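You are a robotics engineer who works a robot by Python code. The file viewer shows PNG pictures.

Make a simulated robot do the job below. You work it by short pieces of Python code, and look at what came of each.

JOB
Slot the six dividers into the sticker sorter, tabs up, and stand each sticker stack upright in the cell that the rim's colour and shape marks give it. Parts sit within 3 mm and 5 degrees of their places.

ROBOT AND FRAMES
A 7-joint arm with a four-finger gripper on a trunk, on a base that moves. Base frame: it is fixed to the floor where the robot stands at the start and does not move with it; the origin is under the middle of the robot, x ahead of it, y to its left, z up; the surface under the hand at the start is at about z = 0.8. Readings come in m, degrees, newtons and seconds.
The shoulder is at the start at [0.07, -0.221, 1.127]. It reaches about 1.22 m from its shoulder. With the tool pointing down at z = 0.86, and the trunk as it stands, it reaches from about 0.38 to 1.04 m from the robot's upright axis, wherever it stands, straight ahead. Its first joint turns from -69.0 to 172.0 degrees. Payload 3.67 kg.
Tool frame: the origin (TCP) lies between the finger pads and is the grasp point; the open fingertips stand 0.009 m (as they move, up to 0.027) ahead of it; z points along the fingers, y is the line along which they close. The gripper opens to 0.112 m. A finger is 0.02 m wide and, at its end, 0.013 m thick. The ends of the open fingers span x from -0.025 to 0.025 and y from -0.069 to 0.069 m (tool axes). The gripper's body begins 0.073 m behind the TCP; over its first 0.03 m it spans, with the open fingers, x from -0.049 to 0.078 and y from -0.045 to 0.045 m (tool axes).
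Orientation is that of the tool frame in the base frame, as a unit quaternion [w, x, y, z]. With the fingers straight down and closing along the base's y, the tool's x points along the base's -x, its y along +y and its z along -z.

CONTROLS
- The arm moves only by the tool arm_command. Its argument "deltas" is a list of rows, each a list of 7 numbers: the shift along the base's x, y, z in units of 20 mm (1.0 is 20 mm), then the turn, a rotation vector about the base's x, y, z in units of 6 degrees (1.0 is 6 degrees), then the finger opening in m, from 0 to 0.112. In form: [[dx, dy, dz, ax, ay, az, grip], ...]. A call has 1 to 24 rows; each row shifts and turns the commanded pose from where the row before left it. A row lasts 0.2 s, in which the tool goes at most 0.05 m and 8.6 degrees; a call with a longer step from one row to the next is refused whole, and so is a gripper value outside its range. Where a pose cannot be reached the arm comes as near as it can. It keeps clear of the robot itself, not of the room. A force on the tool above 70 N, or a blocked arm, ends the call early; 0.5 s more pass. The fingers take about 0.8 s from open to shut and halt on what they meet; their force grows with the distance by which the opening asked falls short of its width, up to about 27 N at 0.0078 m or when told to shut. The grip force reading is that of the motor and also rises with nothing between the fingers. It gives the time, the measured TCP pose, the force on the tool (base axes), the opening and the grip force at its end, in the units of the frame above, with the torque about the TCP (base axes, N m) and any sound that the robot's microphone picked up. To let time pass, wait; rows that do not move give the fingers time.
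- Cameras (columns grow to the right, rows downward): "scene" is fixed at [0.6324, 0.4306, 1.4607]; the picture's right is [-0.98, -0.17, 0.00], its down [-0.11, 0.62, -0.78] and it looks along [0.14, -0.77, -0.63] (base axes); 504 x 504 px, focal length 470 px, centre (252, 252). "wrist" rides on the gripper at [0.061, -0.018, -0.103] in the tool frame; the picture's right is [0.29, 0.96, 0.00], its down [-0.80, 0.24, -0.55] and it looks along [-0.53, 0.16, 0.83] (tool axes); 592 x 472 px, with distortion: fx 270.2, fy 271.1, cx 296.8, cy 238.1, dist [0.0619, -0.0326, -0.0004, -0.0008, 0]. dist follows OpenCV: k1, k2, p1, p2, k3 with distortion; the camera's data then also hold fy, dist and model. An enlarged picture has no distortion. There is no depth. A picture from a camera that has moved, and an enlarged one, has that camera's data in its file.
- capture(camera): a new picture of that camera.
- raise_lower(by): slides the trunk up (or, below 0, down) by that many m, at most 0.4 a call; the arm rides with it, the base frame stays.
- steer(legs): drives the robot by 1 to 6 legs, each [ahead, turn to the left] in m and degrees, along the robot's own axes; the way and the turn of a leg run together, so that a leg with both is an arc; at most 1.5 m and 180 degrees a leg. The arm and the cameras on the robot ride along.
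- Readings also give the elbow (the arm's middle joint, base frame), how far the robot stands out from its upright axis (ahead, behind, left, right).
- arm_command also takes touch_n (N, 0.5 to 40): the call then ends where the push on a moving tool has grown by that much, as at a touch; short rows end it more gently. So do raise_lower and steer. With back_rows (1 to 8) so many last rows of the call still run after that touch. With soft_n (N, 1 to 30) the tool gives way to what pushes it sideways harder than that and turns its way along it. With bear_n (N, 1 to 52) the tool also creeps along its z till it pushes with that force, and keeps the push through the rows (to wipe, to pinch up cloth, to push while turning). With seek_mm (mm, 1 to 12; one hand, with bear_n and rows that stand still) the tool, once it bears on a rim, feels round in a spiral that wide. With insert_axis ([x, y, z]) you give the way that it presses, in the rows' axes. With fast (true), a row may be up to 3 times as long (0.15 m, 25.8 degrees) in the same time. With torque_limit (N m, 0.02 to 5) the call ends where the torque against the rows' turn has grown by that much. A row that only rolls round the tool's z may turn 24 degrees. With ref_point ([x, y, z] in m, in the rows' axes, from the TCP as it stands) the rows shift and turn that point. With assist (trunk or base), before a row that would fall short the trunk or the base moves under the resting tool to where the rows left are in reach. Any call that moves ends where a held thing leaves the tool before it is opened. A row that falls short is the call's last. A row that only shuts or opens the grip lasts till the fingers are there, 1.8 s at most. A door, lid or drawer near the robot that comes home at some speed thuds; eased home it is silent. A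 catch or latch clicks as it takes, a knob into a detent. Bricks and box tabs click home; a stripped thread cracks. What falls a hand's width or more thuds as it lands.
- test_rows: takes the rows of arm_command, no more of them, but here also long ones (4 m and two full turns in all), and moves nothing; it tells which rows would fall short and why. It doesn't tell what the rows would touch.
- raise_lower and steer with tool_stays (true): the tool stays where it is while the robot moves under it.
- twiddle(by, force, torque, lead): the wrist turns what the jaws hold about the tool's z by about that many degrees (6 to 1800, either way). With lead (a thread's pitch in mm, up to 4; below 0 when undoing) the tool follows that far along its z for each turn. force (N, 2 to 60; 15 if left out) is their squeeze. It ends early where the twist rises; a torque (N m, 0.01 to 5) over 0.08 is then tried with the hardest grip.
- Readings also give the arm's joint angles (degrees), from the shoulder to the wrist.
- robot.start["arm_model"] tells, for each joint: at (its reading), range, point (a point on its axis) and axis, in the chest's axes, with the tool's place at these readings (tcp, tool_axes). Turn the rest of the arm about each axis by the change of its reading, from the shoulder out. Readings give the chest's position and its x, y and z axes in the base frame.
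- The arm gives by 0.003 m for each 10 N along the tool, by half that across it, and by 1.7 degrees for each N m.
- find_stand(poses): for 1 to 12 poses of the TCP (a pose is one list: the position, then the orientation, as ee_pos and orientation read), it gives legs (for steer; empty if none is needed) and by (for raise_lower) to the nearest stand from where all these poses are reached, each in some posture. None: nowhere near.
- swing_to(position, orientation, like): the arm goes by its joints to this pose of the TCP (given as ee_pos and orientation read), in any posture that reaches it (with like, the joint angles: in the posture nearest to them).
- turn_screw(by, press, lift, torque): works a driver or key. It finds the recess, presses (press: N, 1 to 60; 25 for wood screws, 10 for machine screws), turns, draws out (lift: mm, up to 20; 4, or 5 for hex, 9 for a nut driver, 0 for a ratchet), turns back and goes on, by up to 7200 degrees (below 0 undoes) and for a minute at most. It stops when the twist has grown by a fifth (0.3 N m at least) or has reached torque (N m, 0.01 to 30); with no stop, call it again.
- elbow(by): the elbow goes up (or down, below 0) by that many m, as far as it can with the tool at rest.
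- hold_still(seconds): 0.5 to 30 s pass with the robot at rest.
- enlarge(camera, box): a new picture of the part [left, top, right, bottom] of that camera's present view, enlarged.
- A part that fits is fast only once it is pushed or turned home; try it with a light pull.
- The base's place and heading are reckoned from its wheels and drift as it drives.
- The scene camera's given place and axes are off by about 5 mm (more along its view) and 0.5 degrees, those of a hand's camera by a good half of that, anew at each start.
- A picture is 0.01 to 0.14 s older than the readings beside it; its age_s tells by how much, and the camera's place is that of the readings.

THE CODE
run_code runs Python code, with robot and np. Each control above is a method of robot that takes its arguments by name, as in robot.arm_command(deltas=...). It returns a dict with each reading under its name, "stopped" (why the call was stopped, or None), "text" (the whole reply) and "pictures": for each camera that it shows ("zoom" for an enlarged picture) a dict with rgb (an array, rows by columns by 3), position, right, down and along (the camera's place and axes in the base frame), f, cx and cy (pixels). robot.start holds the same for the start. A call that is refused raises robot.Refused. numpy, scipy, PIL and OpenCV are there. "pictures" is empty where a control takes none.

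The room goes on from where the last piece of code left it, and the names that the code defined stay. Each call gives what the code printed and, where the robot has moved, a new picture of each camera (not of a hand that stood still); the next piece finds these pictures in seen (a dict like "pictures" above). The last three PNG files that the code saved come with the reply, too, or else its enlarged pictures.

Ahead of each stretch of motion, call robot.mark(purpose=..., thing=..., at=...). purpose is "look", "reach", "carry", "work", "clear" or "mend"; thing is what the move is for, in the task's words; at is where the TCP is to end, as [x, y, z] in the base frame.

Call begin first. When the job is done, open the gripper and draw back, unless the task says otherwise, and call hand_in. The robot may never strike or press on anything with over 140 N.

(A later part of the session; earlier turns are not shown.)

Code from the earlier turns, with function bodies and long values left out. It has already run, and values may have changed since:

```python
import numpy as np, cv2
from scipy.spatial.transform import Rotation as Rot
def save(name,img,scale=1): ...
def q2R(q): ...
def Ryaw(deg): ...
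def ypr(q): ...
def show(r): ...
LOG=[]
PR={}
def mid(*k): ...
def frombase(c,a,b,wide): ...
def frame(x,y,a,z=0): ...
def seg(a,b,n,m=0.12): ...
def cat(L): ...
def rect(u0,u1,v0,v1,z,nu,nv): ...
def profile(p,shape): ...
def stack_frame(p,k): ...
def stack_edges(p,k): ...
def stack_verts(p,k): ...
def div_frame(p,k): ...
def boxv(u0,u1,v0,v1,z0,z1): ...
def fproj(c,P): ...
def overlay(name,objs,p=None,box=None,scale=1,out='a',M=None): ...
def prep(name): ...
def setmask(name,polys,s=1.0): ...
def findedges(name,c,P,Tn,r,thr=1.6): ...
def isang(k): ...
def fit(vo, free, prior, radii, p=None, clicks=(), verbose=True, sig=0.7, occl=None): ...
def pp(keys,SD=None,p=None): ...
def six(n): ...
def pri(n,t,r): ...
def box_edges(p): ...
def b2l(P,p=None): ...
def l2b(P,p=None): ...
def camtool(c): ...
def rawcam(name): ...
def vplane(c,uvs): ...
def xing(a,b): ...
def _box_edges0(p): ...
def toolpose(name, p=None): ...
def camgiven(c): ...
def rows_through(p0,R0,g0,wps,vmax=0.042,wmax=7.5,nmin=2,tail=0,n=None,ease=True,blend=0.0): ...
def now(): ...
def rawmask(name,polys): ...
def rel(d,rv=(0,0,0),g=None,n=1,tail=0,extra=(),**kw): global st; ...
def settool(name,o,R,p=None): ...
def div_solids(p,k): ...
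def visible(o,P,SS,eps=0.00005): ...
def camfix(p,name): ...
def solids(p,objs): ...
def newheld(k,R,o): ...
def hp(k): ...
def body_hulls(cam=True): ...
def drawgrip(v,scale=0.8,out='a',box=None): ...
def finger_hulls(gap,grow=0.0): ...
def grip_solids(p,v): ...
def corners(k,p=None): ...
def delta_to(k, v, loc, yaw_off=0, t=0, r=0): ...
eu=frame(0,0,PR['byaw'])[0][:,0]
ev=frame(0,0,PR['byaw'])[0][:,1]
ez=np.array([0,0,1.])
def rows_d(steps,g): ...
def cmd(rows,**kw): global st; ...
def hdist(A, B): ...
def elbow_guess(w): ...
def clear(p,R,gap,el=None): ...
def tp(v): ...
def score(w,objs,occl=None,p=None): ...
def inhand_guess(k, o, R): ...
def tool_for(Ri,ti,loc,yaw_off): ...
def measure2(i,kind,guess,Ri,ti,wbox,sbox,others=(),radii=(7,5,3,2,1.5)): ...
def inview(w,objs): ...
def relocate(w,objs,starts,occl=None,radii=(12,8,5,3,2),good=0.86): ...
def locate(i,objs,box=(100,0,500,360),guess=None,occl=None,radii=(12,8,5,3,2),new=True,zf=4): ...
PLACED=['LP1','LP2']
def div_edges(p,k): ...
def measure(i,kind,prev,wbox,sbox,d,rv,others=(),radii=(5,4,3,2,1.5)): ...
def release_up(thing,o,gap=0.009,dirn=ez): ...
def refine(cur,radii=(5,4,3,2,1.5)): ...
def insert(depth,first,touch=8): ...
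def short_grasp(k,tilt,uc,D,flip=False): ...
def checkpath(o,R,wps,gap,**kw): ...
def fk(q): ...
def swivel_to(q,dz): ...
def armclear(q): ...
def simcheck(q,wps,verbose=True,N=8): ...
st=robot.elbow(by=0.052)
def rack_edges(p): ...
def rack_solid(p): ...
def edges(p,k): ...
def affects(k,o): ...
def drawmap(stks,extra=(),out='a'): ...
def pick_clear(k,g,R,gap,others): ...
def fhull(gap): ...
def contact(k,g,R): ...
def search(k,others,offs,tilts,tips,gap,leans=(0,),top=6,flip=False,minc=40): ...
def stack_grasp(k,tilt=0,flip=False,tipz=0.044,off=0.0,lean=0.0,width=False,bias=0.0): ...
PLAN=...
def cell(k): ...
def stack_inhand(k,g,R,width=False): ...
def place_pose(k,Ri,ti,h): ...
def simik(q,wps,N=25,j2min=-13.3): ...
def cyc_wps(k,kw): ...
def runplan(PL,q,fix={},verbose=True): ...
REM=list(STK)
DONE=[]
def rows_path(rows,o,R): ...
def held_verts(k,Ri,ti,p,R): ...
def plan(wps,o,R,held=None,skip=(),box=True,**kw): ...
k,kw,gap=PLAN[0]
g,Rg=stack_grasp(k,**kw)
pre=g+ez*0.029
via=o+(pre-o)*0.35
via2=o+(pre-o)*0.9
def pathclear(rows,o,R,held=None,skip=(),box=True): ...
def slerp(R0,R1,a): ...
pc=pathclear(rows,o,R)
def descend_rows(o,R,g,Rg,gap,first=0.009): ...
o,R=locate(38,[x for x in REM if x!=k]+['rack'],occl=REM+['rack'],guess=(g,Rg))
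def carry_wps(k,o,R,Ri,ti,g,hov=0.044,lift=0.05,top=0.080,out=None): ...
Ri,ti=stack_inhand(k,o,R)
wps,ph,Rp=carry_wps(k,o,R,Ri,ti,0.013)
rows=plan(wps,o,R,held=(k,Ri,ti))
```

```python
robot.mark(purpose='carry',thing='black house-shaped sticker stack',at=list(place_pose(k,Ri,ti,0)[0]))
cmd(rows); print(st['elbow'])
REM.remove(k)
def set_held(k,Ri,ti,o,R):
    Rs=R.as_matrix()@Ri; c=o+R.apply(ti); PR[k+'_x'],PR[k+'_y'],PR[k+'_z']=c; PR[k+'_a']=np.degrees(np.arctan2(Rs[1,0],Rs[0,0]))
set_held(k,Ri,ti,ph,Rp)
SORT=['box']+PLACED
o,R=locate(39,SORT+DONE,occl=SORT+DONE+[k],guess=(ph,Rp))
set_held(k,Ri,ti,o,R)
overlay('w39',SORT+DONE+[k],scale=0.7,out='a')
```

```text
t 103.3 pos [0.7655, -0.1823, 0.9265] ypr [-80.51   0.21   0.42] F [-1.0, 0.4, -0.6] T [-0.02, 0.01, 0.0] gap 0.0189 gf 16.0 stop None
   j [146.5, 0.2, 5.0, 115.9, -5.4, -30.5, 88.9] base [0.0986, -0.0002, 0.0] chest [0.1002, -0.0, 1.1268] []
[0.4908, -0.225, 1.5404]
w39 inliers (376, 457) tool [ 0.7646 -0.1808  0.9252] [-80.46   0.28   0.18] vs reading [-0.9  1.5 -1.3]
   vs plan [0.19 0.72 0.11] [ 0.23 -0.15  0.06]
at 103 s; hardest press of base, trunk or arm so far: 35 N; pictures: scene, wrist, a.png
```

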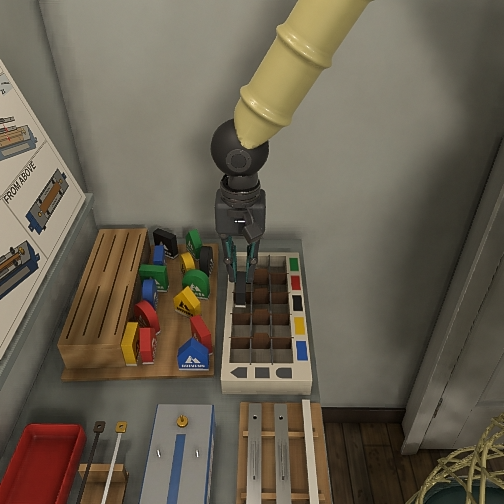

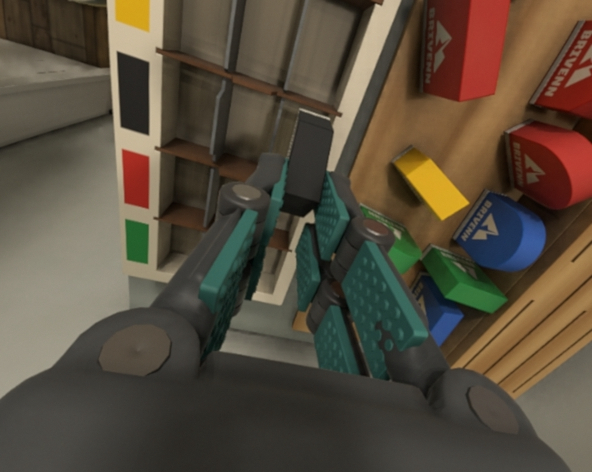

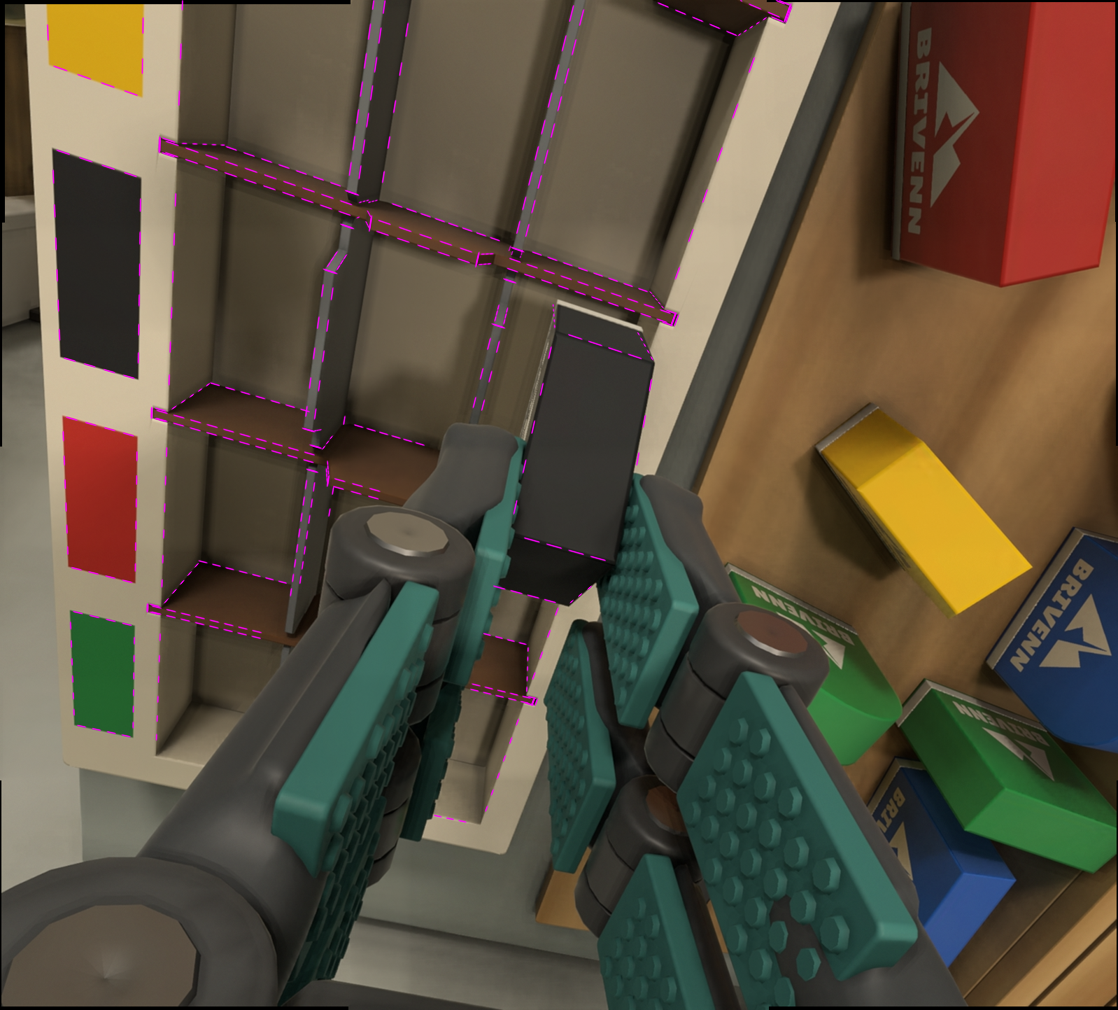

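```python
def lower_rows(o,R,pf,Rp,g,extra=0.0004):
    d=pf-ez*extra-o; rv=np.degrees((Rp*R.inv()).as_rotvec())/6; L=-d[2]
    rows=[[d[0]/0.02,d[1]/0.02,-0.009/0.02,*rv,g]]
    rest=L-0.009
    for f in (0.5,0.39,0.11): rows.append([0,0,-rest*f/0.02,0,0,0,g])
    rows.append([0,0,0,0,0,0,g])
    return [[float(x) for x in r] for r in rows]
pf,Rp=place_pose(k,Ri,ti,0)
cmd(lower_rows(o,R,pf,Rp,0.013),touch_n=4)
set_held(k,Ri,ti,pf,Rp)
o,R=locate(40,SORT+DONE,occl=SORT+DONE+[k],guess=(pf,Rp))
set_held(k,Ri,ti,o,R); print((b2l(np.array([PR[k+'_x'],PR[k+'_y'],PR[k+'_z']]))-cell(k))*1000)
overlay('w40',SORT+DONE+[k],scale=0.7,out='a')
```

```text
t 106.4 pos [0.7648, -0.1844, 0.8832] ypr [-80.59   0.07   0.09] F [-0.6, 1.0, 1.0] T [0.03, 0.01, 0.02] gap 0.0181 gf 15.5 stop stopped in row 5: the force on the tool changed by as much as was asked; the commanded pose now lies on the row's line, as far along as the tool got
   j [142.4, -0.5, 4.3, 115.7, -5.0, -26.7, 88.7] base [0.0986, -0.0002, 0.0] chest [0.1002, 0.0001, 1.1268] []
w40 inliers (311, 393) tool [ 0.7647 -0.1823  0.8822] [-80.59  -0.    -0.1 ] vs reading [-0.1  2.1 -1. ]
   vs plan [ 0.28 -0.8   1.06] [-0.09  0.08 -0.07]
[ 0.0351 -0.9324  1.0353]
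at 106 s; hardest press of base, trunk or arm so far: 35 N; pictures: scene, wrist, a.png
```

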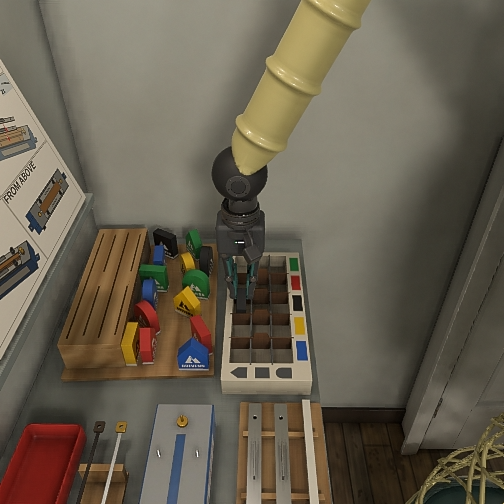

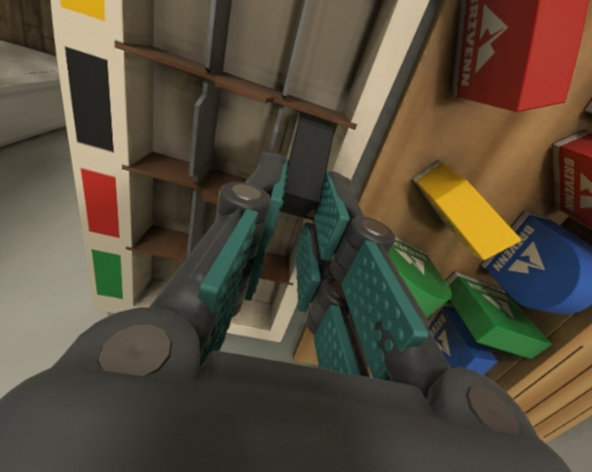

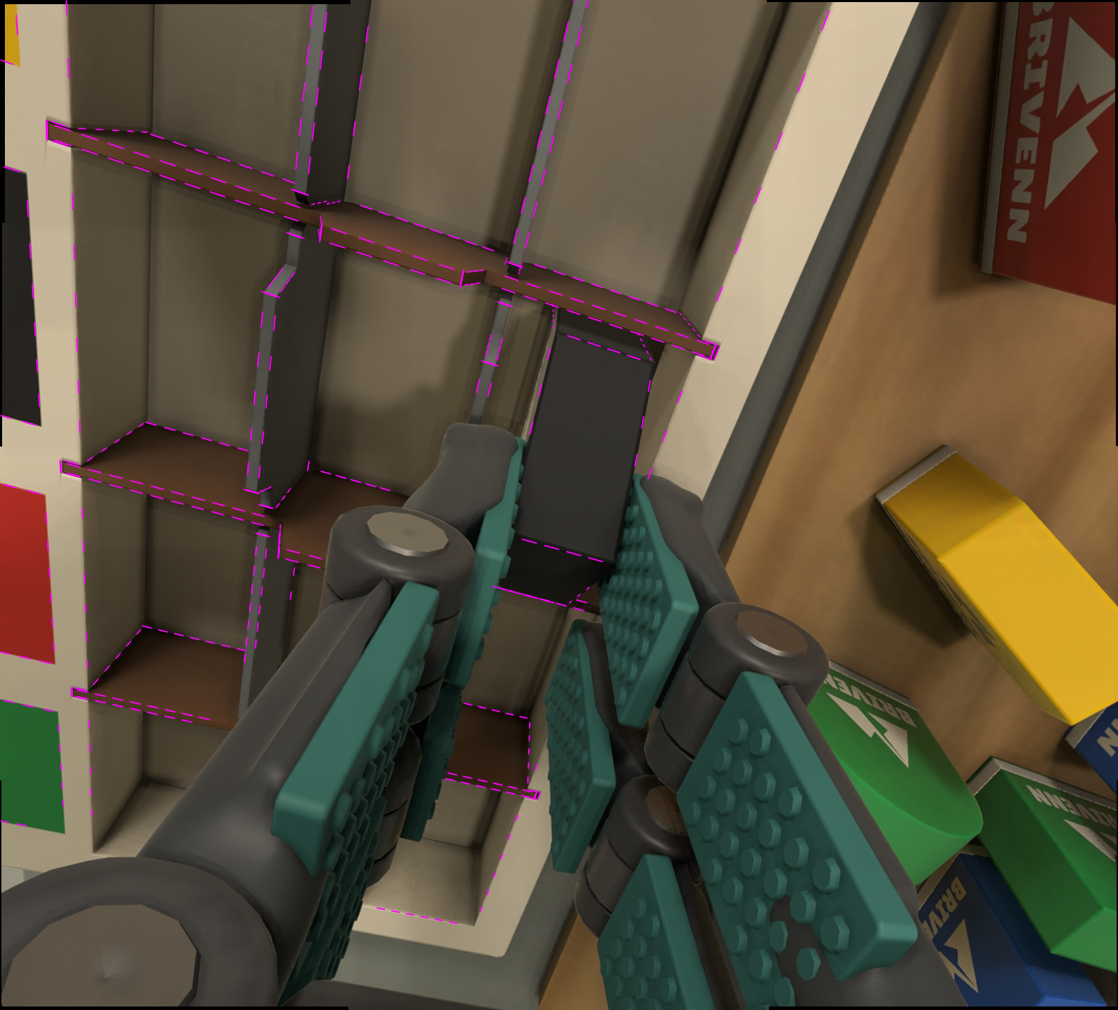

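```python
FLO=0.001
NAME=lambda k:'%s %s sticker stack'%(k.split('_')[0],{'house':'house-shaped','round':'round-topped','square':'square'}[k.split('_')[1]])
def let_go(k,o,gap=0.0225,up=0.031):
    robot.mark(purpose='clear',thing=NAME(k),at=list(o+ez*up))
    cmd([[0,0,0,0,0,0,gap]]+rows_d([ez*up*0.2,ez*up*0.4,ez*up*0.4],gap)); DONE.append(k); return o+ez*up
o=let_go(k,o)
k,kw,gap=PLAN[1]; g,Rg=stack_grasp(k,**kw); pre=g+ez*0.031
via=o+(pre-o)*0.2; via[2]=0.922
via2=o+(pre-o)*0.92; via2[2]=0.93
wps=[(via,slerp(R,Rg,0.12),gap),(via2,slerp(R,Rg,0.95),gap),(pre,Rg,gap,0.02)]
rows=plan(wps,o,R)
print(pick_clear(k,g,Rg,gap,[x for x in REM if x!=k]))
```

```text
t 107.9 pos [0.7663, -0.1835, 0.9125] ypr [-80.59   0.07   0.09] F [-0.4, -0.7, 0.4] T [-0.02, -0.03, 0.0] gap 0.0222 gf 0.1 stop None
   j [145.3, -0.3, 4.4, 115.7, -4.5, -29.6, 88.2] base [0.0986, -0.0002, 0.0] chest [0.1004, -0.0, 1.1268] []
  rows 10 max step 28.9 8.0 [(('fing', 'black_house'), (15.2, 0.5)), (('fing', 'red_round'), (18.3, 10.0)), (('fing', 'yellow_square'), (24.4, 10.0)), (('fing', 'yellow_house'), (25.3, 6.0))]
  tightest ('body-shelf', 66) elbow y -0.211 -0.094 joint margin 9.7 j 2 end [139. -13.  11. 104. -69. -27. 114.]
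[('rack', 4.5), ('yellow_square', 4.8), ('red_house', 13.3), ('blue_round', 17.4), ('yellow_house', 37.3)]
at 108 s; hardest press of base, trunk or arm so far: 35 N; pictures: scene, wrist
```

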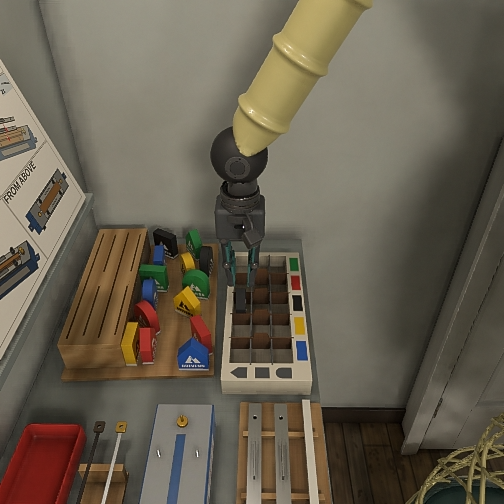

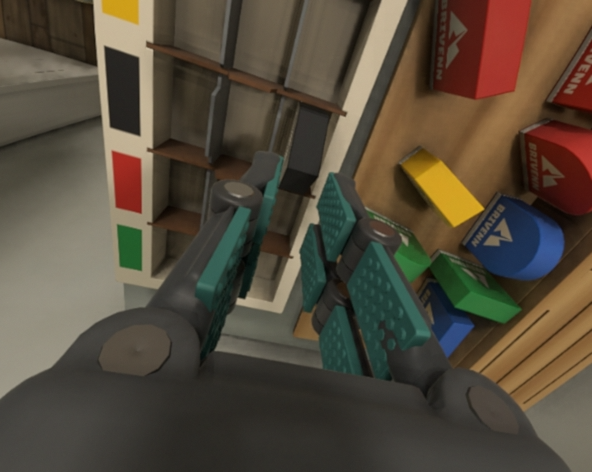

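```python
kw=dict(off=-0.006,tipz=0.0585,tilt=-35,bias=-0.0015); gap=0.0256
g,Rg=stack_grasp(k,**kw); pre=g+ez*0.027
print(pick_clear(k,g,Rg,gap,[x for x in REM if x!=k]))
print('lowest body z',[round((h@Rg.as_matrix().T+g)[:,2].min(),3) for h in body_hulls()])
via=o+(pre-o)*0.2; via[2]=0.922
via2=o+(pre-o)*0.92; via2[2]=0.927
wps=[(via,slerp(R,Rg,0.12),gap),(via2,slerp(R,Rg,0.95),gap),(pre,Rg,gap,0.02)]
rows=plan(wps,o,R)
assert pathclear(rows,o,R)[0][1][0]>9
robot.mark(purpose='reach',thing=NAME(k),at=list(g))
cmd(rows); print(st['elbow'])
o,R=locate(41,REM+['rack'],guess=(pre,Rg))
overlay('w41',REM+['rack'],scale=0.7,out='a')
```

```text
[('rack', 4.3), ('yellow_square', 4.5), ('red_house', 13.2), ('blue_round', 16.7), ('yellow_house', 36.0)]
lowest body z [np.float64(0.941), np.float64(0.984), np.float64(0.933), np.float64(0.933), np.float64(0.923)]
  rows 10 max step 28.8 8.0 [(('fing', 'red_round'), (14.6, 9.0)), (('fing', 'black_house'), (15.3, 0.5)), (('fing', 'yellow_square'), (20.7, 10.0)), (('fing', 'yellow_house'), (22.9, 6.0))]
  tightest ('body-shelf', 69) elbow y -0.211 -0.094 joint margin 9.7 j 2 end [139. -13.  11. 104. -69. -26. 115.]
t 111.6 pos [0.9172, -0.0989, 0.9166] ypr [-35.12 -35.03   0.36] F [0.1, 0.8, -0.4] T [0.03, -0.03, 0.0] gap 0.0255 gf 0.2 stop None
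   j [137.0, -6.1, 17.3, 104.4, -79.0, -34.0, 119.3] base [0.0986, -0.0002, 0.0] chest [0.101, -0.0022, 1.1269] []
[0.5495, -0.1554, 1.4806]
w41 inliers (218, 260) tool [ 0.9187 -0.0959  0.9186] [-34.92 -34.97   0.13] vs reading [1.5 3.  2. ]
   vs plan [0.41 0.77 1.84] [ 0.1  -0.04 -0.01]
at 112 s; hardest press of base, trunk or arm so far: 35 N; pictures: scene, wrist, a.png
```

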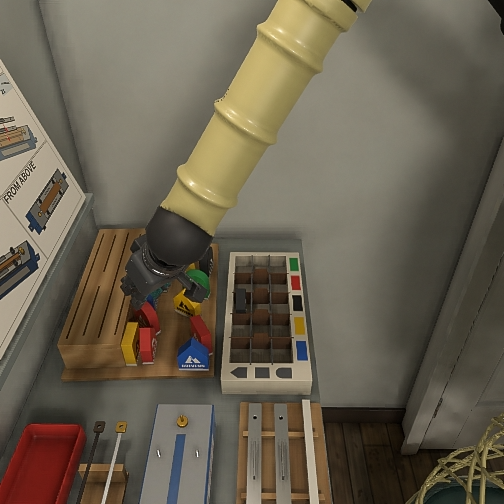

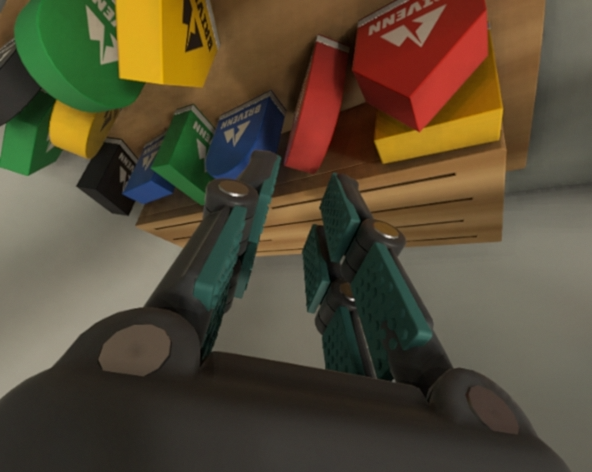

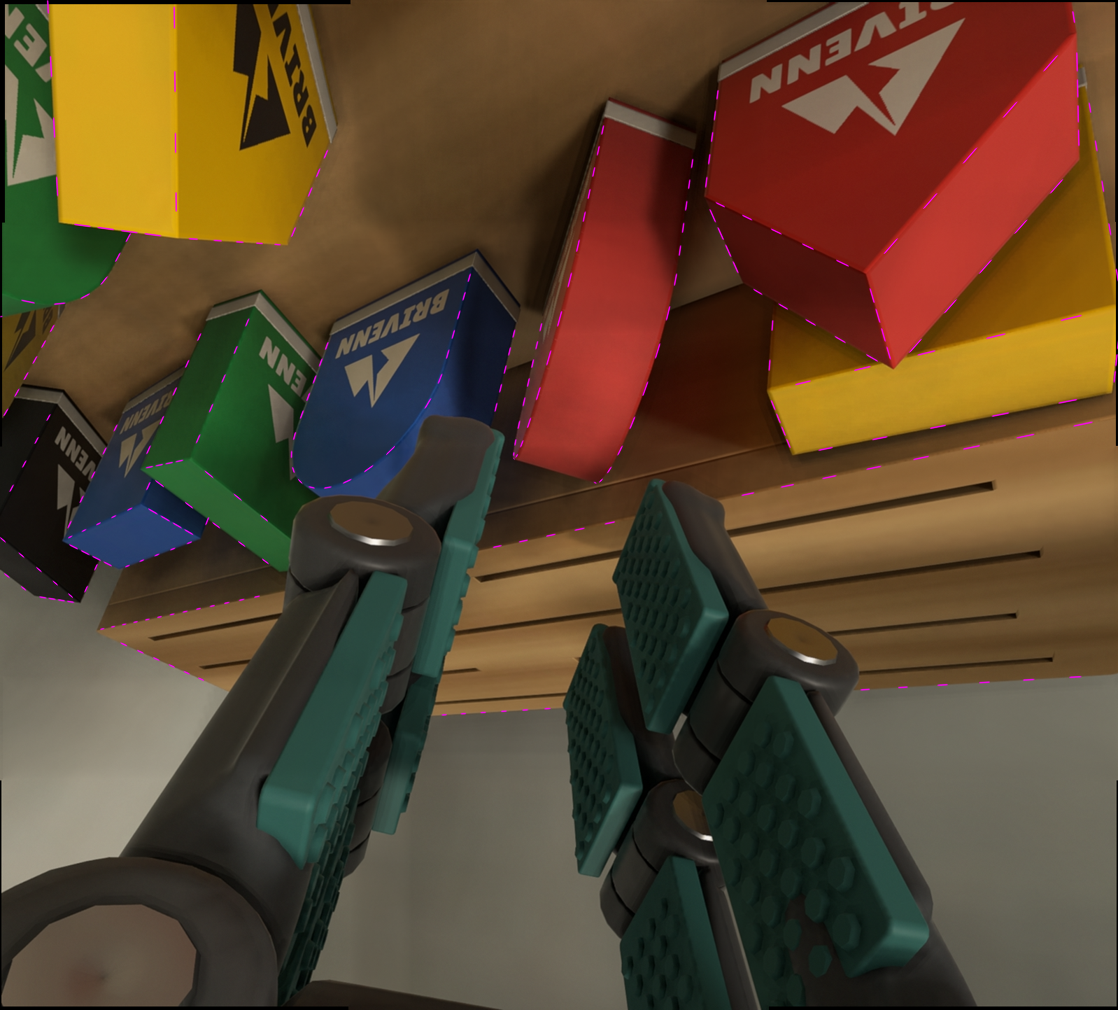

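```python
def grab(i,k,o,R,g,Rg,gap,ask=0.013,lat=0.75,**kw):
    gg=g.copy(); gg[:2]=o[:2]+lat*(g-o)[:2]
    cmd(descend_rows(o,R,gg,Rg,gap)+[[0,0,0,0,0,0,gap],[0,0,0,0,0,0,ask]],touch_n=4)
    o,R=locate(i,[x for x in REM if x!=k]+['rack']+kw.get('also',[]),occl=REM+['rack']+kw.get('also',[]),guess=(g,Rg))
    return o,R
o,R=grab(42,k,o,R,g,Rg,gap)
Ri,ti=stack_inhand(k,o,R); print(ti*1000)
set_held(k,Ri,ti,o,R)
overlay('w42',REM+['rack'],scale=0.7,out='a')
```

```text
t 113.8 pos [0.9182, -0.0979, 0.8881] ypr [-34.28 -35.09  -0.02] F [0.5, 0.4, 0.7] T [-0.01, 0.03, 0.0] gap 0.0185 gf 15.5 stop None
   j [134.7, -7.8, 15.8, 104.1, -81.8, -32.2, 122.8] base [0.0986, -0.0002, 0.0] chest [0.1011, -0.0012, 1.1267] []
w42 inliers (156, 181) tool [ 0.9194 -0.0979  0.8883] [-34.56 -34.85   0.2 ] vs reading [ 1.2 -0.   0.2]
   vs plan [ 1.09 -1.27 -1.43] [0.22 0.03 0.4 ]
[39.0872  0.4    67.6949]
at 114 s; hardest press of base, trunk or arm so far: 35 N; pictures: scene, wrist, a.png
```

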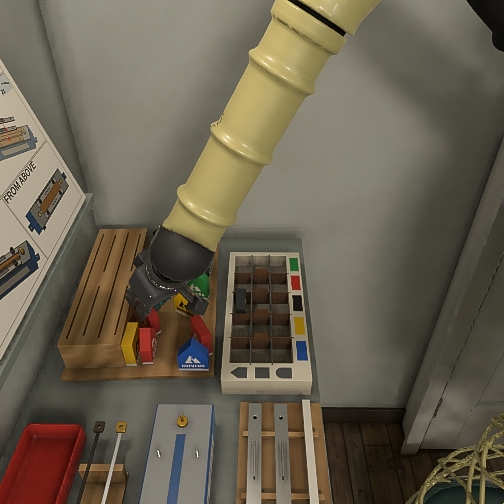

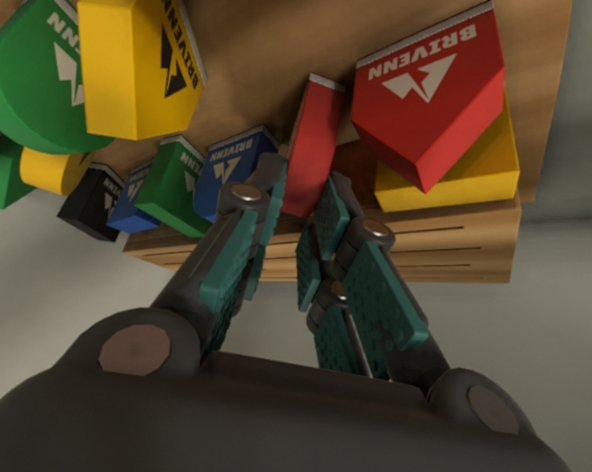

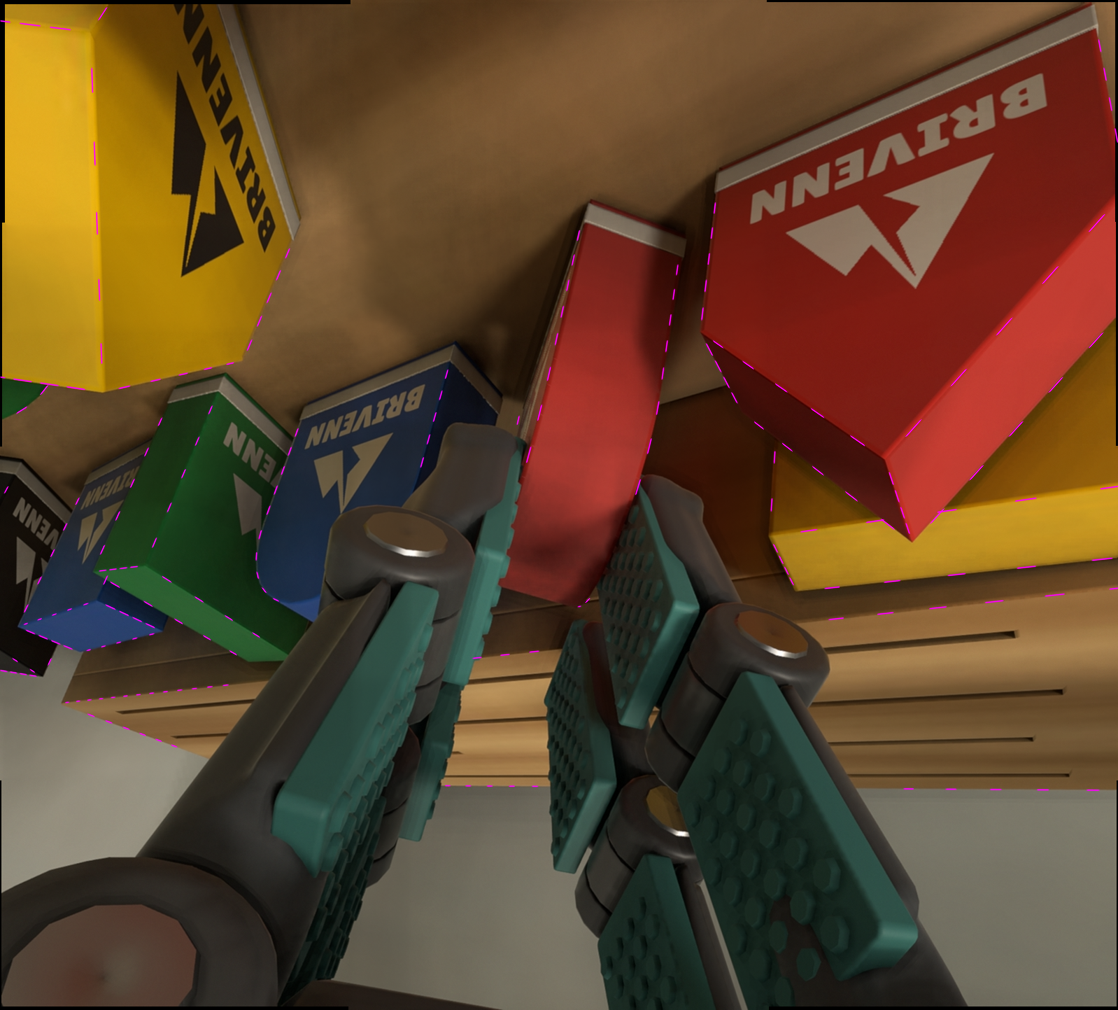

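```python
n_=stack_frame(PR,k)[0][:,0]
wps,ph,Rp=carry_wps(k,o,R,Ri,ti,0.013,out=-n_*0.008,lift=0.055,top=0.082)
rows=plan(wps,o,R,held=(k,Ri,ti))
print(pathclear(rows[1:],o+np.array(rows[0][:3])*0.02,R,held=(k,Ri,ti)))
pf,_=place_pose(k,Ri,ti,FLO)
print('lowest finger above floor',min((h@Rp.as_matrix().T+pf)[:,2].min() for h in fhull(0.018))-0.8101)
print([round(hdist(h@Rp.as_matrix().T+pf,stack_verts(PR,'black_house'))*1000) for h in body_hulls()+fhull(0.0225)])
print(np.array(rows).round(2))
```

```text
rows 13 max step 40.3 7.6 [(('held', 'blue_round'), (3.0, 2.0)), (('held', 'rack'), (4.4, 0.5)), (('fing', 'rack'), (10.4, 0.5)), (('held', 'red_house'), (10.6, 0.5))]
  tightest ('body-shelf', 53) elbow y -0.183 -0.144 joint margin 15.6 j 2 end [148.  -6.  12. 126. -60. -42. 147.]
[(('held', 'blue_round'), (3.0, 1.0)), (('held', 'rack'), (6.6, 0.5)), (('held', 'red_house'), (12.7, 0.5)), (('held', 'tabS'), (13.3, 11.0))]
lowest finger above floor 0.043582860250460764
[72, 127, 101, 65, 108, 76, 77, 88, 89, 43, 38, 61, 59]
[[-0.06 -0.09  0.71  0.    0.    0.    0.01]
 [-0.12 -0.17  1.42  0.    0.    0.    0.01]
 [-0.28 -0.21  1.53 -0.    0.   -0.16  0.01]
 [-1.39 -0.79  0.44 -0.    0.   -1.    0.01]
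 [-1.75 -0.99 -0.   -0.    0.   -1.27  0.01]
 [-1.75 -0.99 -0.   -0.    0.   -1.27  0.01]
 [-1.75 -0.99 -0.   -0.    0.   -1.27  0.01]
 [-1.75 -0.99 -0.   -0.    0.   -1.27  0.01]
 [-1.68 -0.95 -0.05 -0.    0.   -1.21  0.01]
 [-0.48 -0.28 -0.8  -0.    0.   -0.21  0.01]
 [ 0.    0.   -0.77  0.    0.    0.    0.01]
 [ 0.    0.   -0.34  0.    0.    0.    0.01]
 [ 0.    0.    0.    0.    0.    0.    0.01]]
at 114 s; hardest press of base, trunk or arm so far: 35 N; pictures: none, as the robot has not moved
```

```python
wps,ph,Rp=carry_wps(k,o,R,Ri,ti,0.013,out=-eu*0.003+ev*0.002,lift=0.062,top=0.084)
rows=plan(wps,o,R,held=(k,Ri,ti))
assert pathclear(rows,o,R,held=(k,Ri,ti))[0][1][0]>3.5
SORT=['box']+PLACED
def carry(i,k,rows,Ri,ti,ph,Rp,box=(100,0,500,360),extra=()):
    robot.mark(purpose='carry',thing=NAME(k),at=list(place_pose(k,Ri,ti,FLO)[0]))
    cmd(rows); print(st['elbow'])
    REM.remove(k); set_held(k,Ri,ti,ph,Rp)
    o,R=locate(i,SORT+list(extra),box=box,occl=SORT+DONE+REM+[k],guess=(ph,Rp))
    set_held(k,Ri,ti,o,R); print('   stack vs cell',((b2l(np.array([PR[k+'_x'],PR[k+'_y'],PR[k+'_z']]))-cell(k))*1000).round(2))
    return o,R
o,R=carry(43,k,rows,Ri,ti,ph,Rp)
overlay('w43',SORT+DONE+[k],scale=0.7,out='a')
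```

```text
rows 13 max step 41.5 7.7 [(('held', 'rack'), (4.0, 0.5)), (('held', 'blue_round'), (6.6, 0.5)), (('held', 'red_house'), (8.8, 1.5)), (('fing', 'yellow_square'), (9.8, 0.5))]
  tightest ('body-shelf', 50) elbow y -0.18 -0.144 joint margin 15.6 j 2 end [148.  -6.  12. 126. -60. -42. 147.]
t 116.8 pos [0.6973, -0.2254, 0.9297] ypr [-80.59 -35.08  -0.17] F [0.2, 0.0, -0.7] T [-0.02, -0.01, 0.02] gap 0.0185 gf 15.8 stop None
   j [148.0, -6.5, 11.9, 125.9, -59.9, -42.4, 147.0] base [0.0986, -0.0002, 0.0] chest [0.1009, -0.0008, 1.1272] []
[0.4757, -0.1571, 1.5481]
w43 inliers (261, 314) tool [ 0.6981 -0.2265  0.9312] [-80.58 -34.85  -0.24] vs reading [ 0.8 -1.1  1.5]
   vs plan [-0.86  0.15  0.21] [-0.03  0.2  -0.2 ]
   stack vs cell [-1.11  0.28 44.21]
at 117 s; hardest press of base, trunk or arm so far: 35 N; pictures: scene, wrist, a.png
```

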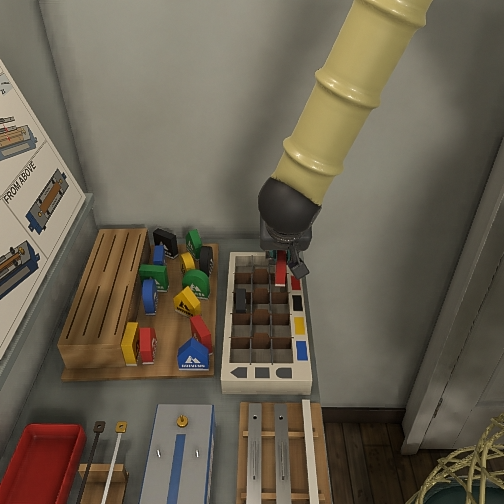

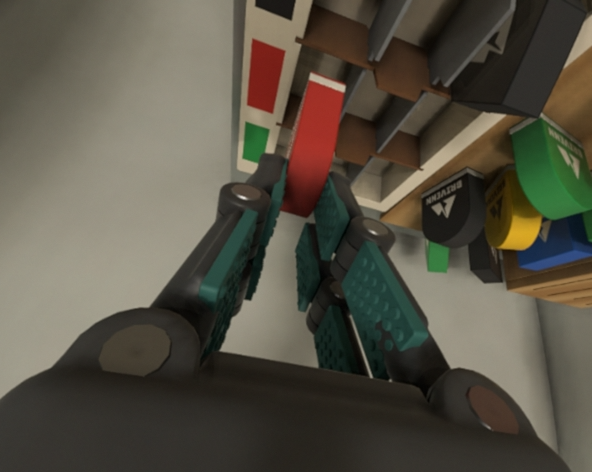

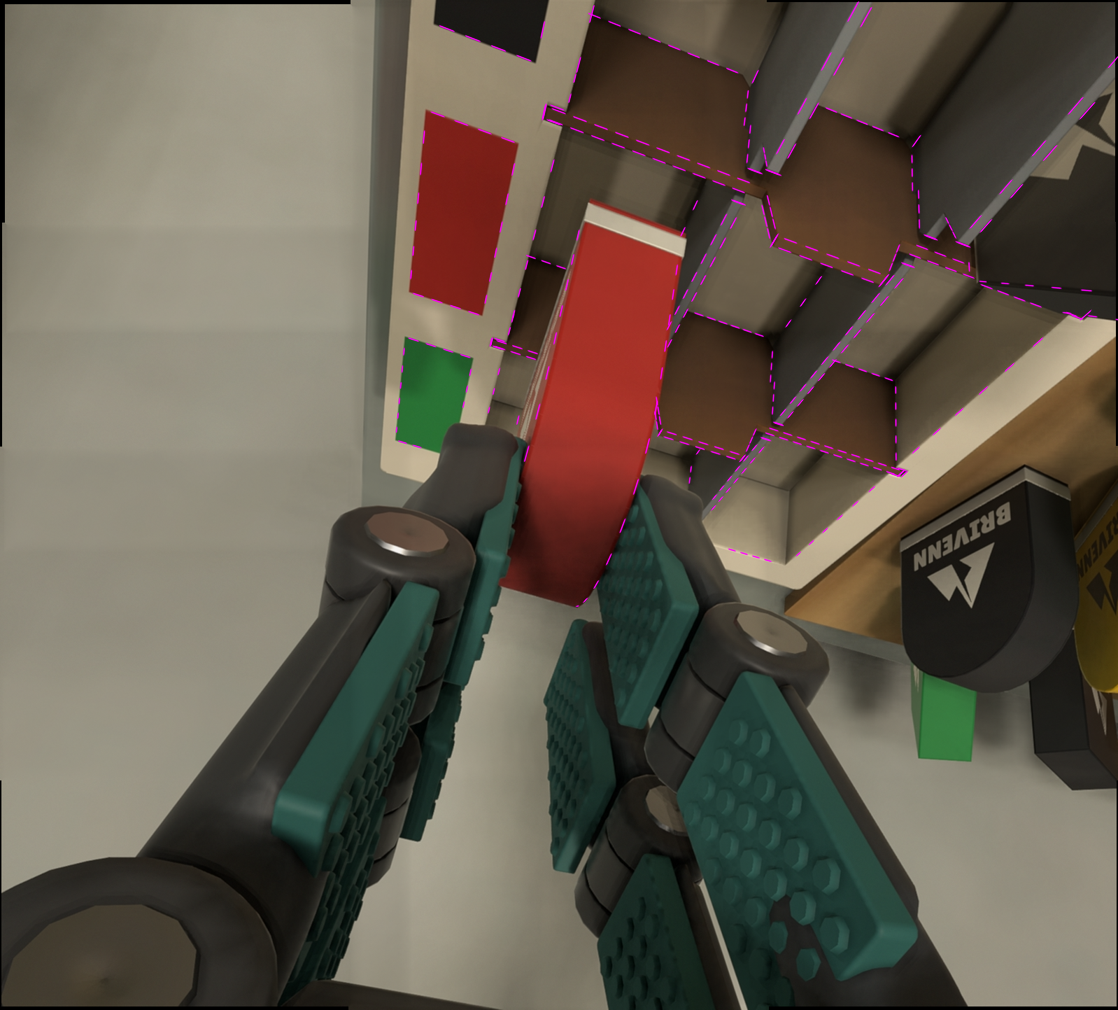

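```python
def lower(i,k,o,R,Ri,ti,g=0.013,lat=0.75,extra=(),box=(100,0,500,360)):
    pf,Rp=place_pose(k,Ri,ti,FLO); pg=pf.copy(); pg[:2]=o[:2]+lat*(pf-o)[:2]
    cmd(lower_rows(o,R,pg,Rp,g,extra=0.0003),touch_n=4)
    set_held(k,Ri,ti,pf,Rp)
    o,R=locate(i,SORT+list(extra),box=box,occl=SORT+DONE+REM+[k],guess=(pf,Rp))
    set_held(k,Ri,ti,o,R); print('   stack vs cell',((b2l(np.array([PR[k+'_x'],PR[k+'_y'],PR[k+'_z']]))-cell(k)-[0,0,FLO])*1000).round(2),'yaw',round((PR[k+'_a']-PR['byaw']+90)%180-90,2))
    return o,R
o,R=lower(44,k,o,R,Ri,ti)
overlay('w44',SORT+DONE+[k],scale=0.7,out='a')
```

```text
t 119.3 pos [0.6998, -0.2279, 0.8871] ypr [-80.75 -35.01  -0.19] F [0.2, 0.3, 1.6] T [0.0, 0.0, -0.04] gap 0.0179 gf 15.8 stop stopped in row 5: the force on the tool changed by as much as was asked; the commanded pose now lies on the row's line, as far along as the tool got
   j [143.5, -9.4, 9.9, 125.4, -62.4, -38.4, 151.4] base [0.0986, -0.0002, 0.0] chest [0.1009, -0.001, 1.1261] []
w44 inliers (222, 279) tool [ 0.6994 -0.2276  0.8882] [-80.56 -34.85  -0.39] vs reading [-0.4  0.3  1.1]
   vs plan [ 0.39 -0.99  0.25] [-0.05  0.31 -0.25]
   stack vs cell [-0.24 -1.04  0.25] yaw -0.25
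at 119 s; hardest press of base, trunk or arm so far: 35 N; pictures: scene, wrist, a.png
```

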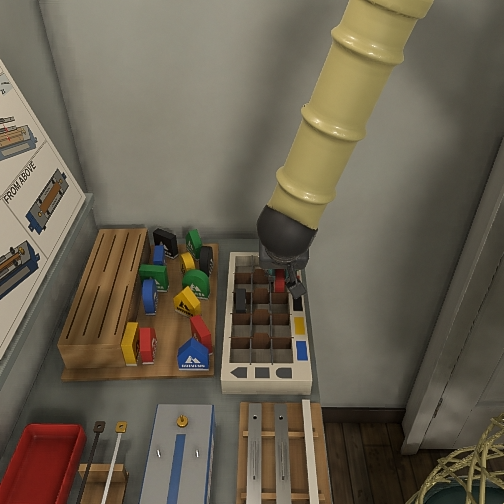

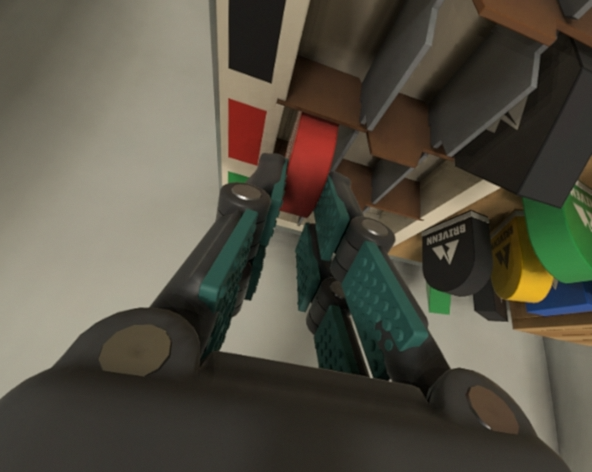

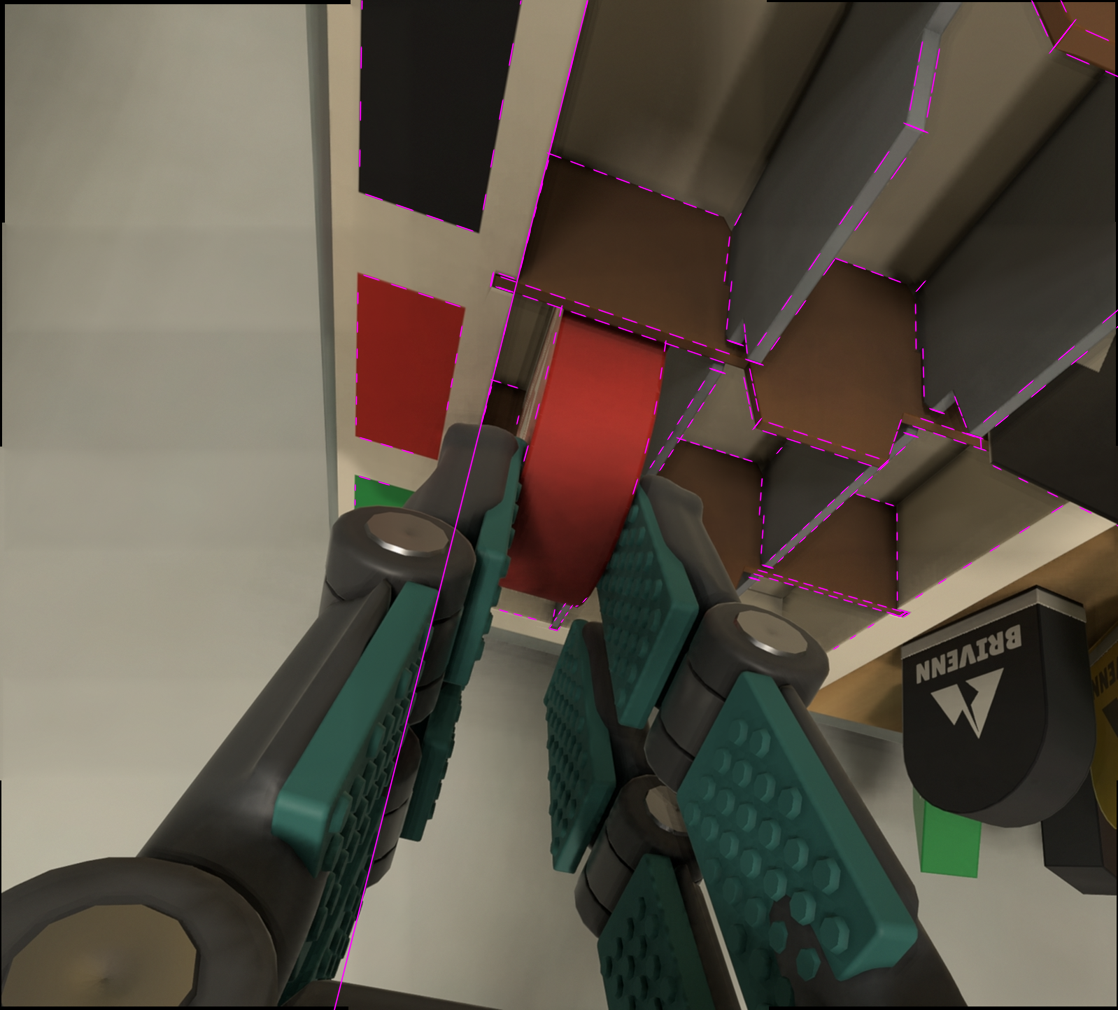

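```python
FLO=0.0013
o=let_go(k,o,up=0.032)
k,kw,gap=PLAN[2]; g,Rg=stack_grasp(k,**kw); pre=g+ez*0.033
print(st['elbow'])
for fr in (0.5,0.6,0.7,0.8):
    mid=o+(pre-o)*fr; mid[2]=0.925; Rm_=slerp(R,Rg,fr)
    q1,c1,_=simcheck(st['joint angles'],[(mid,Rm_)])
    q2=swivel_to(q1,0.2); print(fr,'elbow',fk(q1)[3][3].round(3),'->',fk(q2)[3][3].round(3),q2.round(0))
    q3,c3,_=simcheck(q2,[(pre,Rg)]+cyc_wps(k,kw)[1:])
```

```text
t 121.0 pos [0.6986, -0.2281, 0.9186] ypr [-80.67 -34.83  -0.21] F [0.4, 0.2, 0.9] T [-0.01, -0.01, 0.02] gap 0.0223 gf 0.1 stop None
   j [146.8, -7.5, 11.1, 125.7, -60.3, -41.0, 147.8] base [0.0986, -0.0002, 0.0] chest [0.1011, -0.001, 1.1256] []
[0.4833, -0.1449, 1.5382]
  tightest ('elbow-sidewall', 121) elbow y -0.262 -0.157 joint margin 16.8 j 2 end [141.   6.  23. 115. -67. -42. 105.]
0.5 elbow [ 0.524 -0.262  1.509] -> [ 0.492 -0.14   1.53 ] [145.  -8.  12. 115. -45. -28.  89.]
  tightest ('ball-poster', 20) elbow y -0.368 -0.164 joint margin 16.7 j 4 end [145.  15.  23. 127. -57. -30.  53.]
  tightest ('elbow-sidewall', 94) elbow y -0.288 -0.159 joint margin 17.0 j 2 end [138.   9.  26. 112. -66. -43.  94.]
0.6 elbow [ 0.538 -0.288  1.492] -> [ 0.5   -0.139  1.524] [144.  -8.  12. 112. -36. -27.  72.]
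  tightest ('ball-poster', 20) elbow y -0.328 -0.159 joint margin 16.7 j 4 end [147.  10.  19. 127. -49. -25.  46.]
  tightest ('elbow-sidewall', 68) elbow y -0.312 -0.161 joint margin 17.3 j 2 end [135.  12.  29. 108. -65. -44.  82.]
0.7 elbow [ 0.554 -0.312  1.47 ] -> [ 0.509 -0.137  1.516] [143.  -8.  11. 108. -26. -27.  54.]
  tightest ('ball-poster', 20) elbow y -0.282 -0.152 joint margin 16.2 j 2 end [149.   5.  16. 127. -37. -21.  35.]
  tightest ('elbow-sidewall', 46) elbow y -0.332 -0.163 joint margin 17.6 j 2 end [132.  15.  33. 104. -63. -47.  70.]
0.8 elbow [ 0.57  -0.332  1.445] -> [ 0.52  -0.136  1.506] [141.  -9.  11. 104. -17. -29.  36.]
  tightest ('ball-poster', 20) elbow y -0.241 -0.144 joint margin 15.4 j 2 end [150.   1.  13. 127. -24. -19.  24.]
at 121 s; hardest press of base, trunk or arm so far: 35 N; pictures: scene, wrist
```

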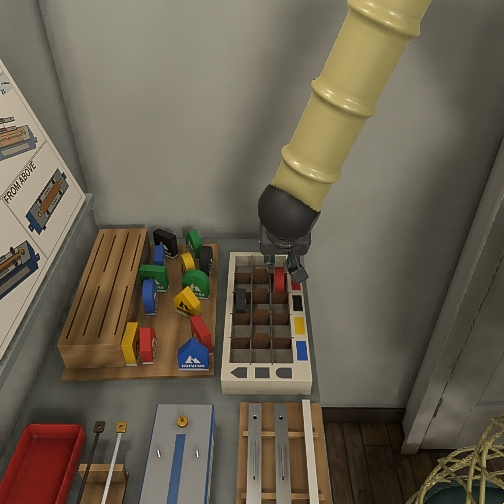

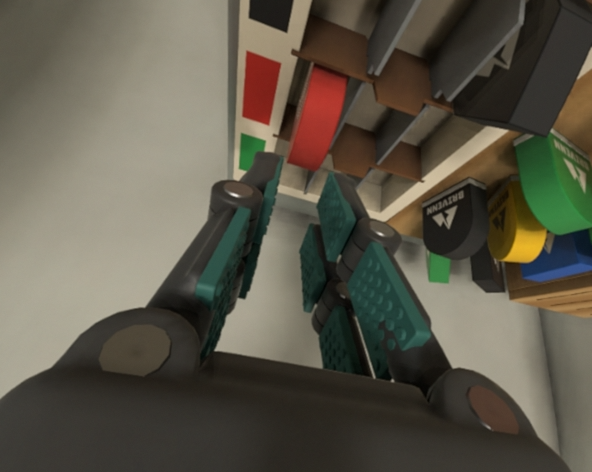

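```python
via=o+(pre-o)*0.12; via[2]=0.929
mid=o+(pre-o)*0.86; mid[2]=0.922; Rm_=slerp(R,Rg,0.80)
wps=[(via,slerp(R,Rg,0.08),gap),(mid,Rm_,gap)]
rows=plan(wps,o,R,tail=0)
q1,c1,_=simcheck(st['joint angles'],wps)
assert c1>35 and pathclear(rows,o,R)[0][1][0]>9
robot.mark(purpose='reach',thing=NAME(k),at=list(g))
cmd(rows); print(st['elbow'])
q2=swivel_to(st['joint angles'],0.2); print(fk(np.array(st['joint angles']))[3][3],fk(q2)[3][3],q2.round(0))
print(armclear(np.array(st['joint angles'])),armclear(q2))
```

```text
rows 11 max step 29.1 7.7 [(('fing', 'black_house'), (18.8, 2.5)), (('fing', 'red_house'), (24.8, 10.0)), (('fing', 'red_round'), (26.8, 0.5)), (('fing', 'blue_house'), (32.0, 8.0))]
  tightest ('elbow-sidewall', 52) elbow y -0.323 -0.149 joint margin 15.8 j 2 end [131.  14.  34. 102. -63. -47.  70.]
  tightest ('elbow-sidewall', 52) elbow y -0.323 -0.149 joint margin 15.8 j 2 end [131.  14.  34. 102. -63. -47.  70.]
t 123.7 pos [0.878, -0.068, 0.9216] ypr [ -8.04 -11.43  -3.81] F [-0.4, 0.0, 0.2] T [-0.02, -0.01, -0.01] gap 0.0585 gf 0.1 stop None
   j [130.8, 13.0, 34.0, 101.8, -63.0, -46.9, 70.0] base [0.0986, -0.0002, 0.0] chest [0.101, -0.001, 1.1263] []
[0.5798, -0.3187, 1.4366]
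[ 0.5788 -0.3178  1.4384] [ 0.5267 -0.1274  1.4971] [140. -10.  12. 102. -17. -29.  37.]
('elbow-sidewall', 58) ('body-shelf', 67)
at 124 s; hardest press of base, trunk or arm so far: 35 N; pictures: scene, wrist
```

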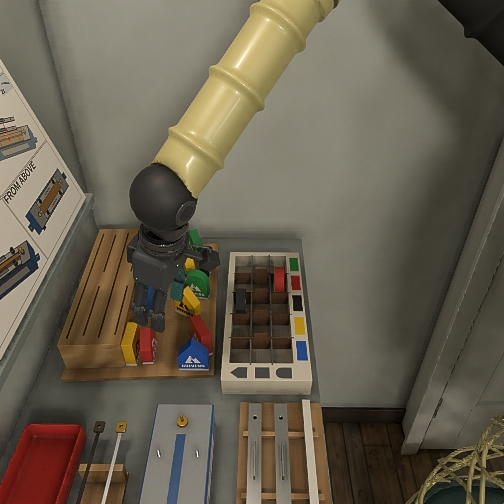

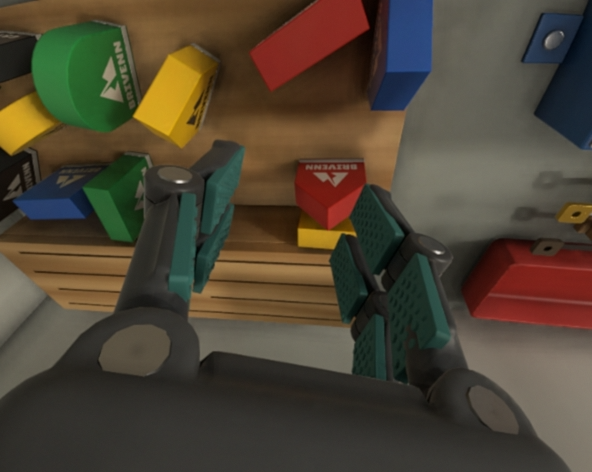

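```python
st=robot.elbow(by=0.06); LOG.append({k_:v for k_,v in st.items() if k_!='pictures'}); show(st); print(st['elbow'])
o,R=locate(45,REM+['rack'],guess=(mid,Rm_))
wps=[(pre,Rg,gap,0.02)]
rows=plan(wps,o,R)
q3,c3,_=simcheck(st['joint angles'],cyc_wps(k,kw))
```

```text
t 125.2 pos [0.8792, -0.0675, 0.9225] ypr [ -8.16 -11.43  -3.68] F [-0.4, -0.4, -0.4] T [0.03, 0.01, -0.01] gap 0.0585 gf 0.1 stop None
   j [138.3, -2.5, 17.8, 101.8, -34.3, -32.8, 51.0] base [0.0986, -0.0002, 0.0] chest [0.1012, -0.0013, 1.1264] []
[0.5419, -0.1887, 1.4918]
w45 inliers (173, 202) tool [ 0.879  -0.0655  0.922 ] [ -8.1  -11.39  -3.71] vs reading [-0.2  2.  -0.5]
   vs plan [1.03 1.63 0.02] [ 0.12 -0.32 -0.15]
  rows 5 max step 13.5 6.6 [(('fing', 'rack'), (23.1, 5.0)), (('fing', 'red_house'), (25.5, 0.5)), (('fing', 'yellow_square'), (26.0, 5.0)), (('fing', 'blue_house'), (46.4, 0.5))]
  tightest ('ball-poster', 20) elbow y -0.254 -0.197 joint margin 21.6 j 2 end [131.   5.  26.  94. -37. -41.  32.]
  tightest ('ball-poster', 20) elbow y -0.304 -0.197 joint margin 16.7 j 4 end [148.   8.  17. 127. -43. -23.  41.]
at 125 s; hardest press of base, trunk or arm so far: 35 N; pictures: scene, wrist, 849_zoom.png, 850_zoom.png, 851_zoom.png
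```

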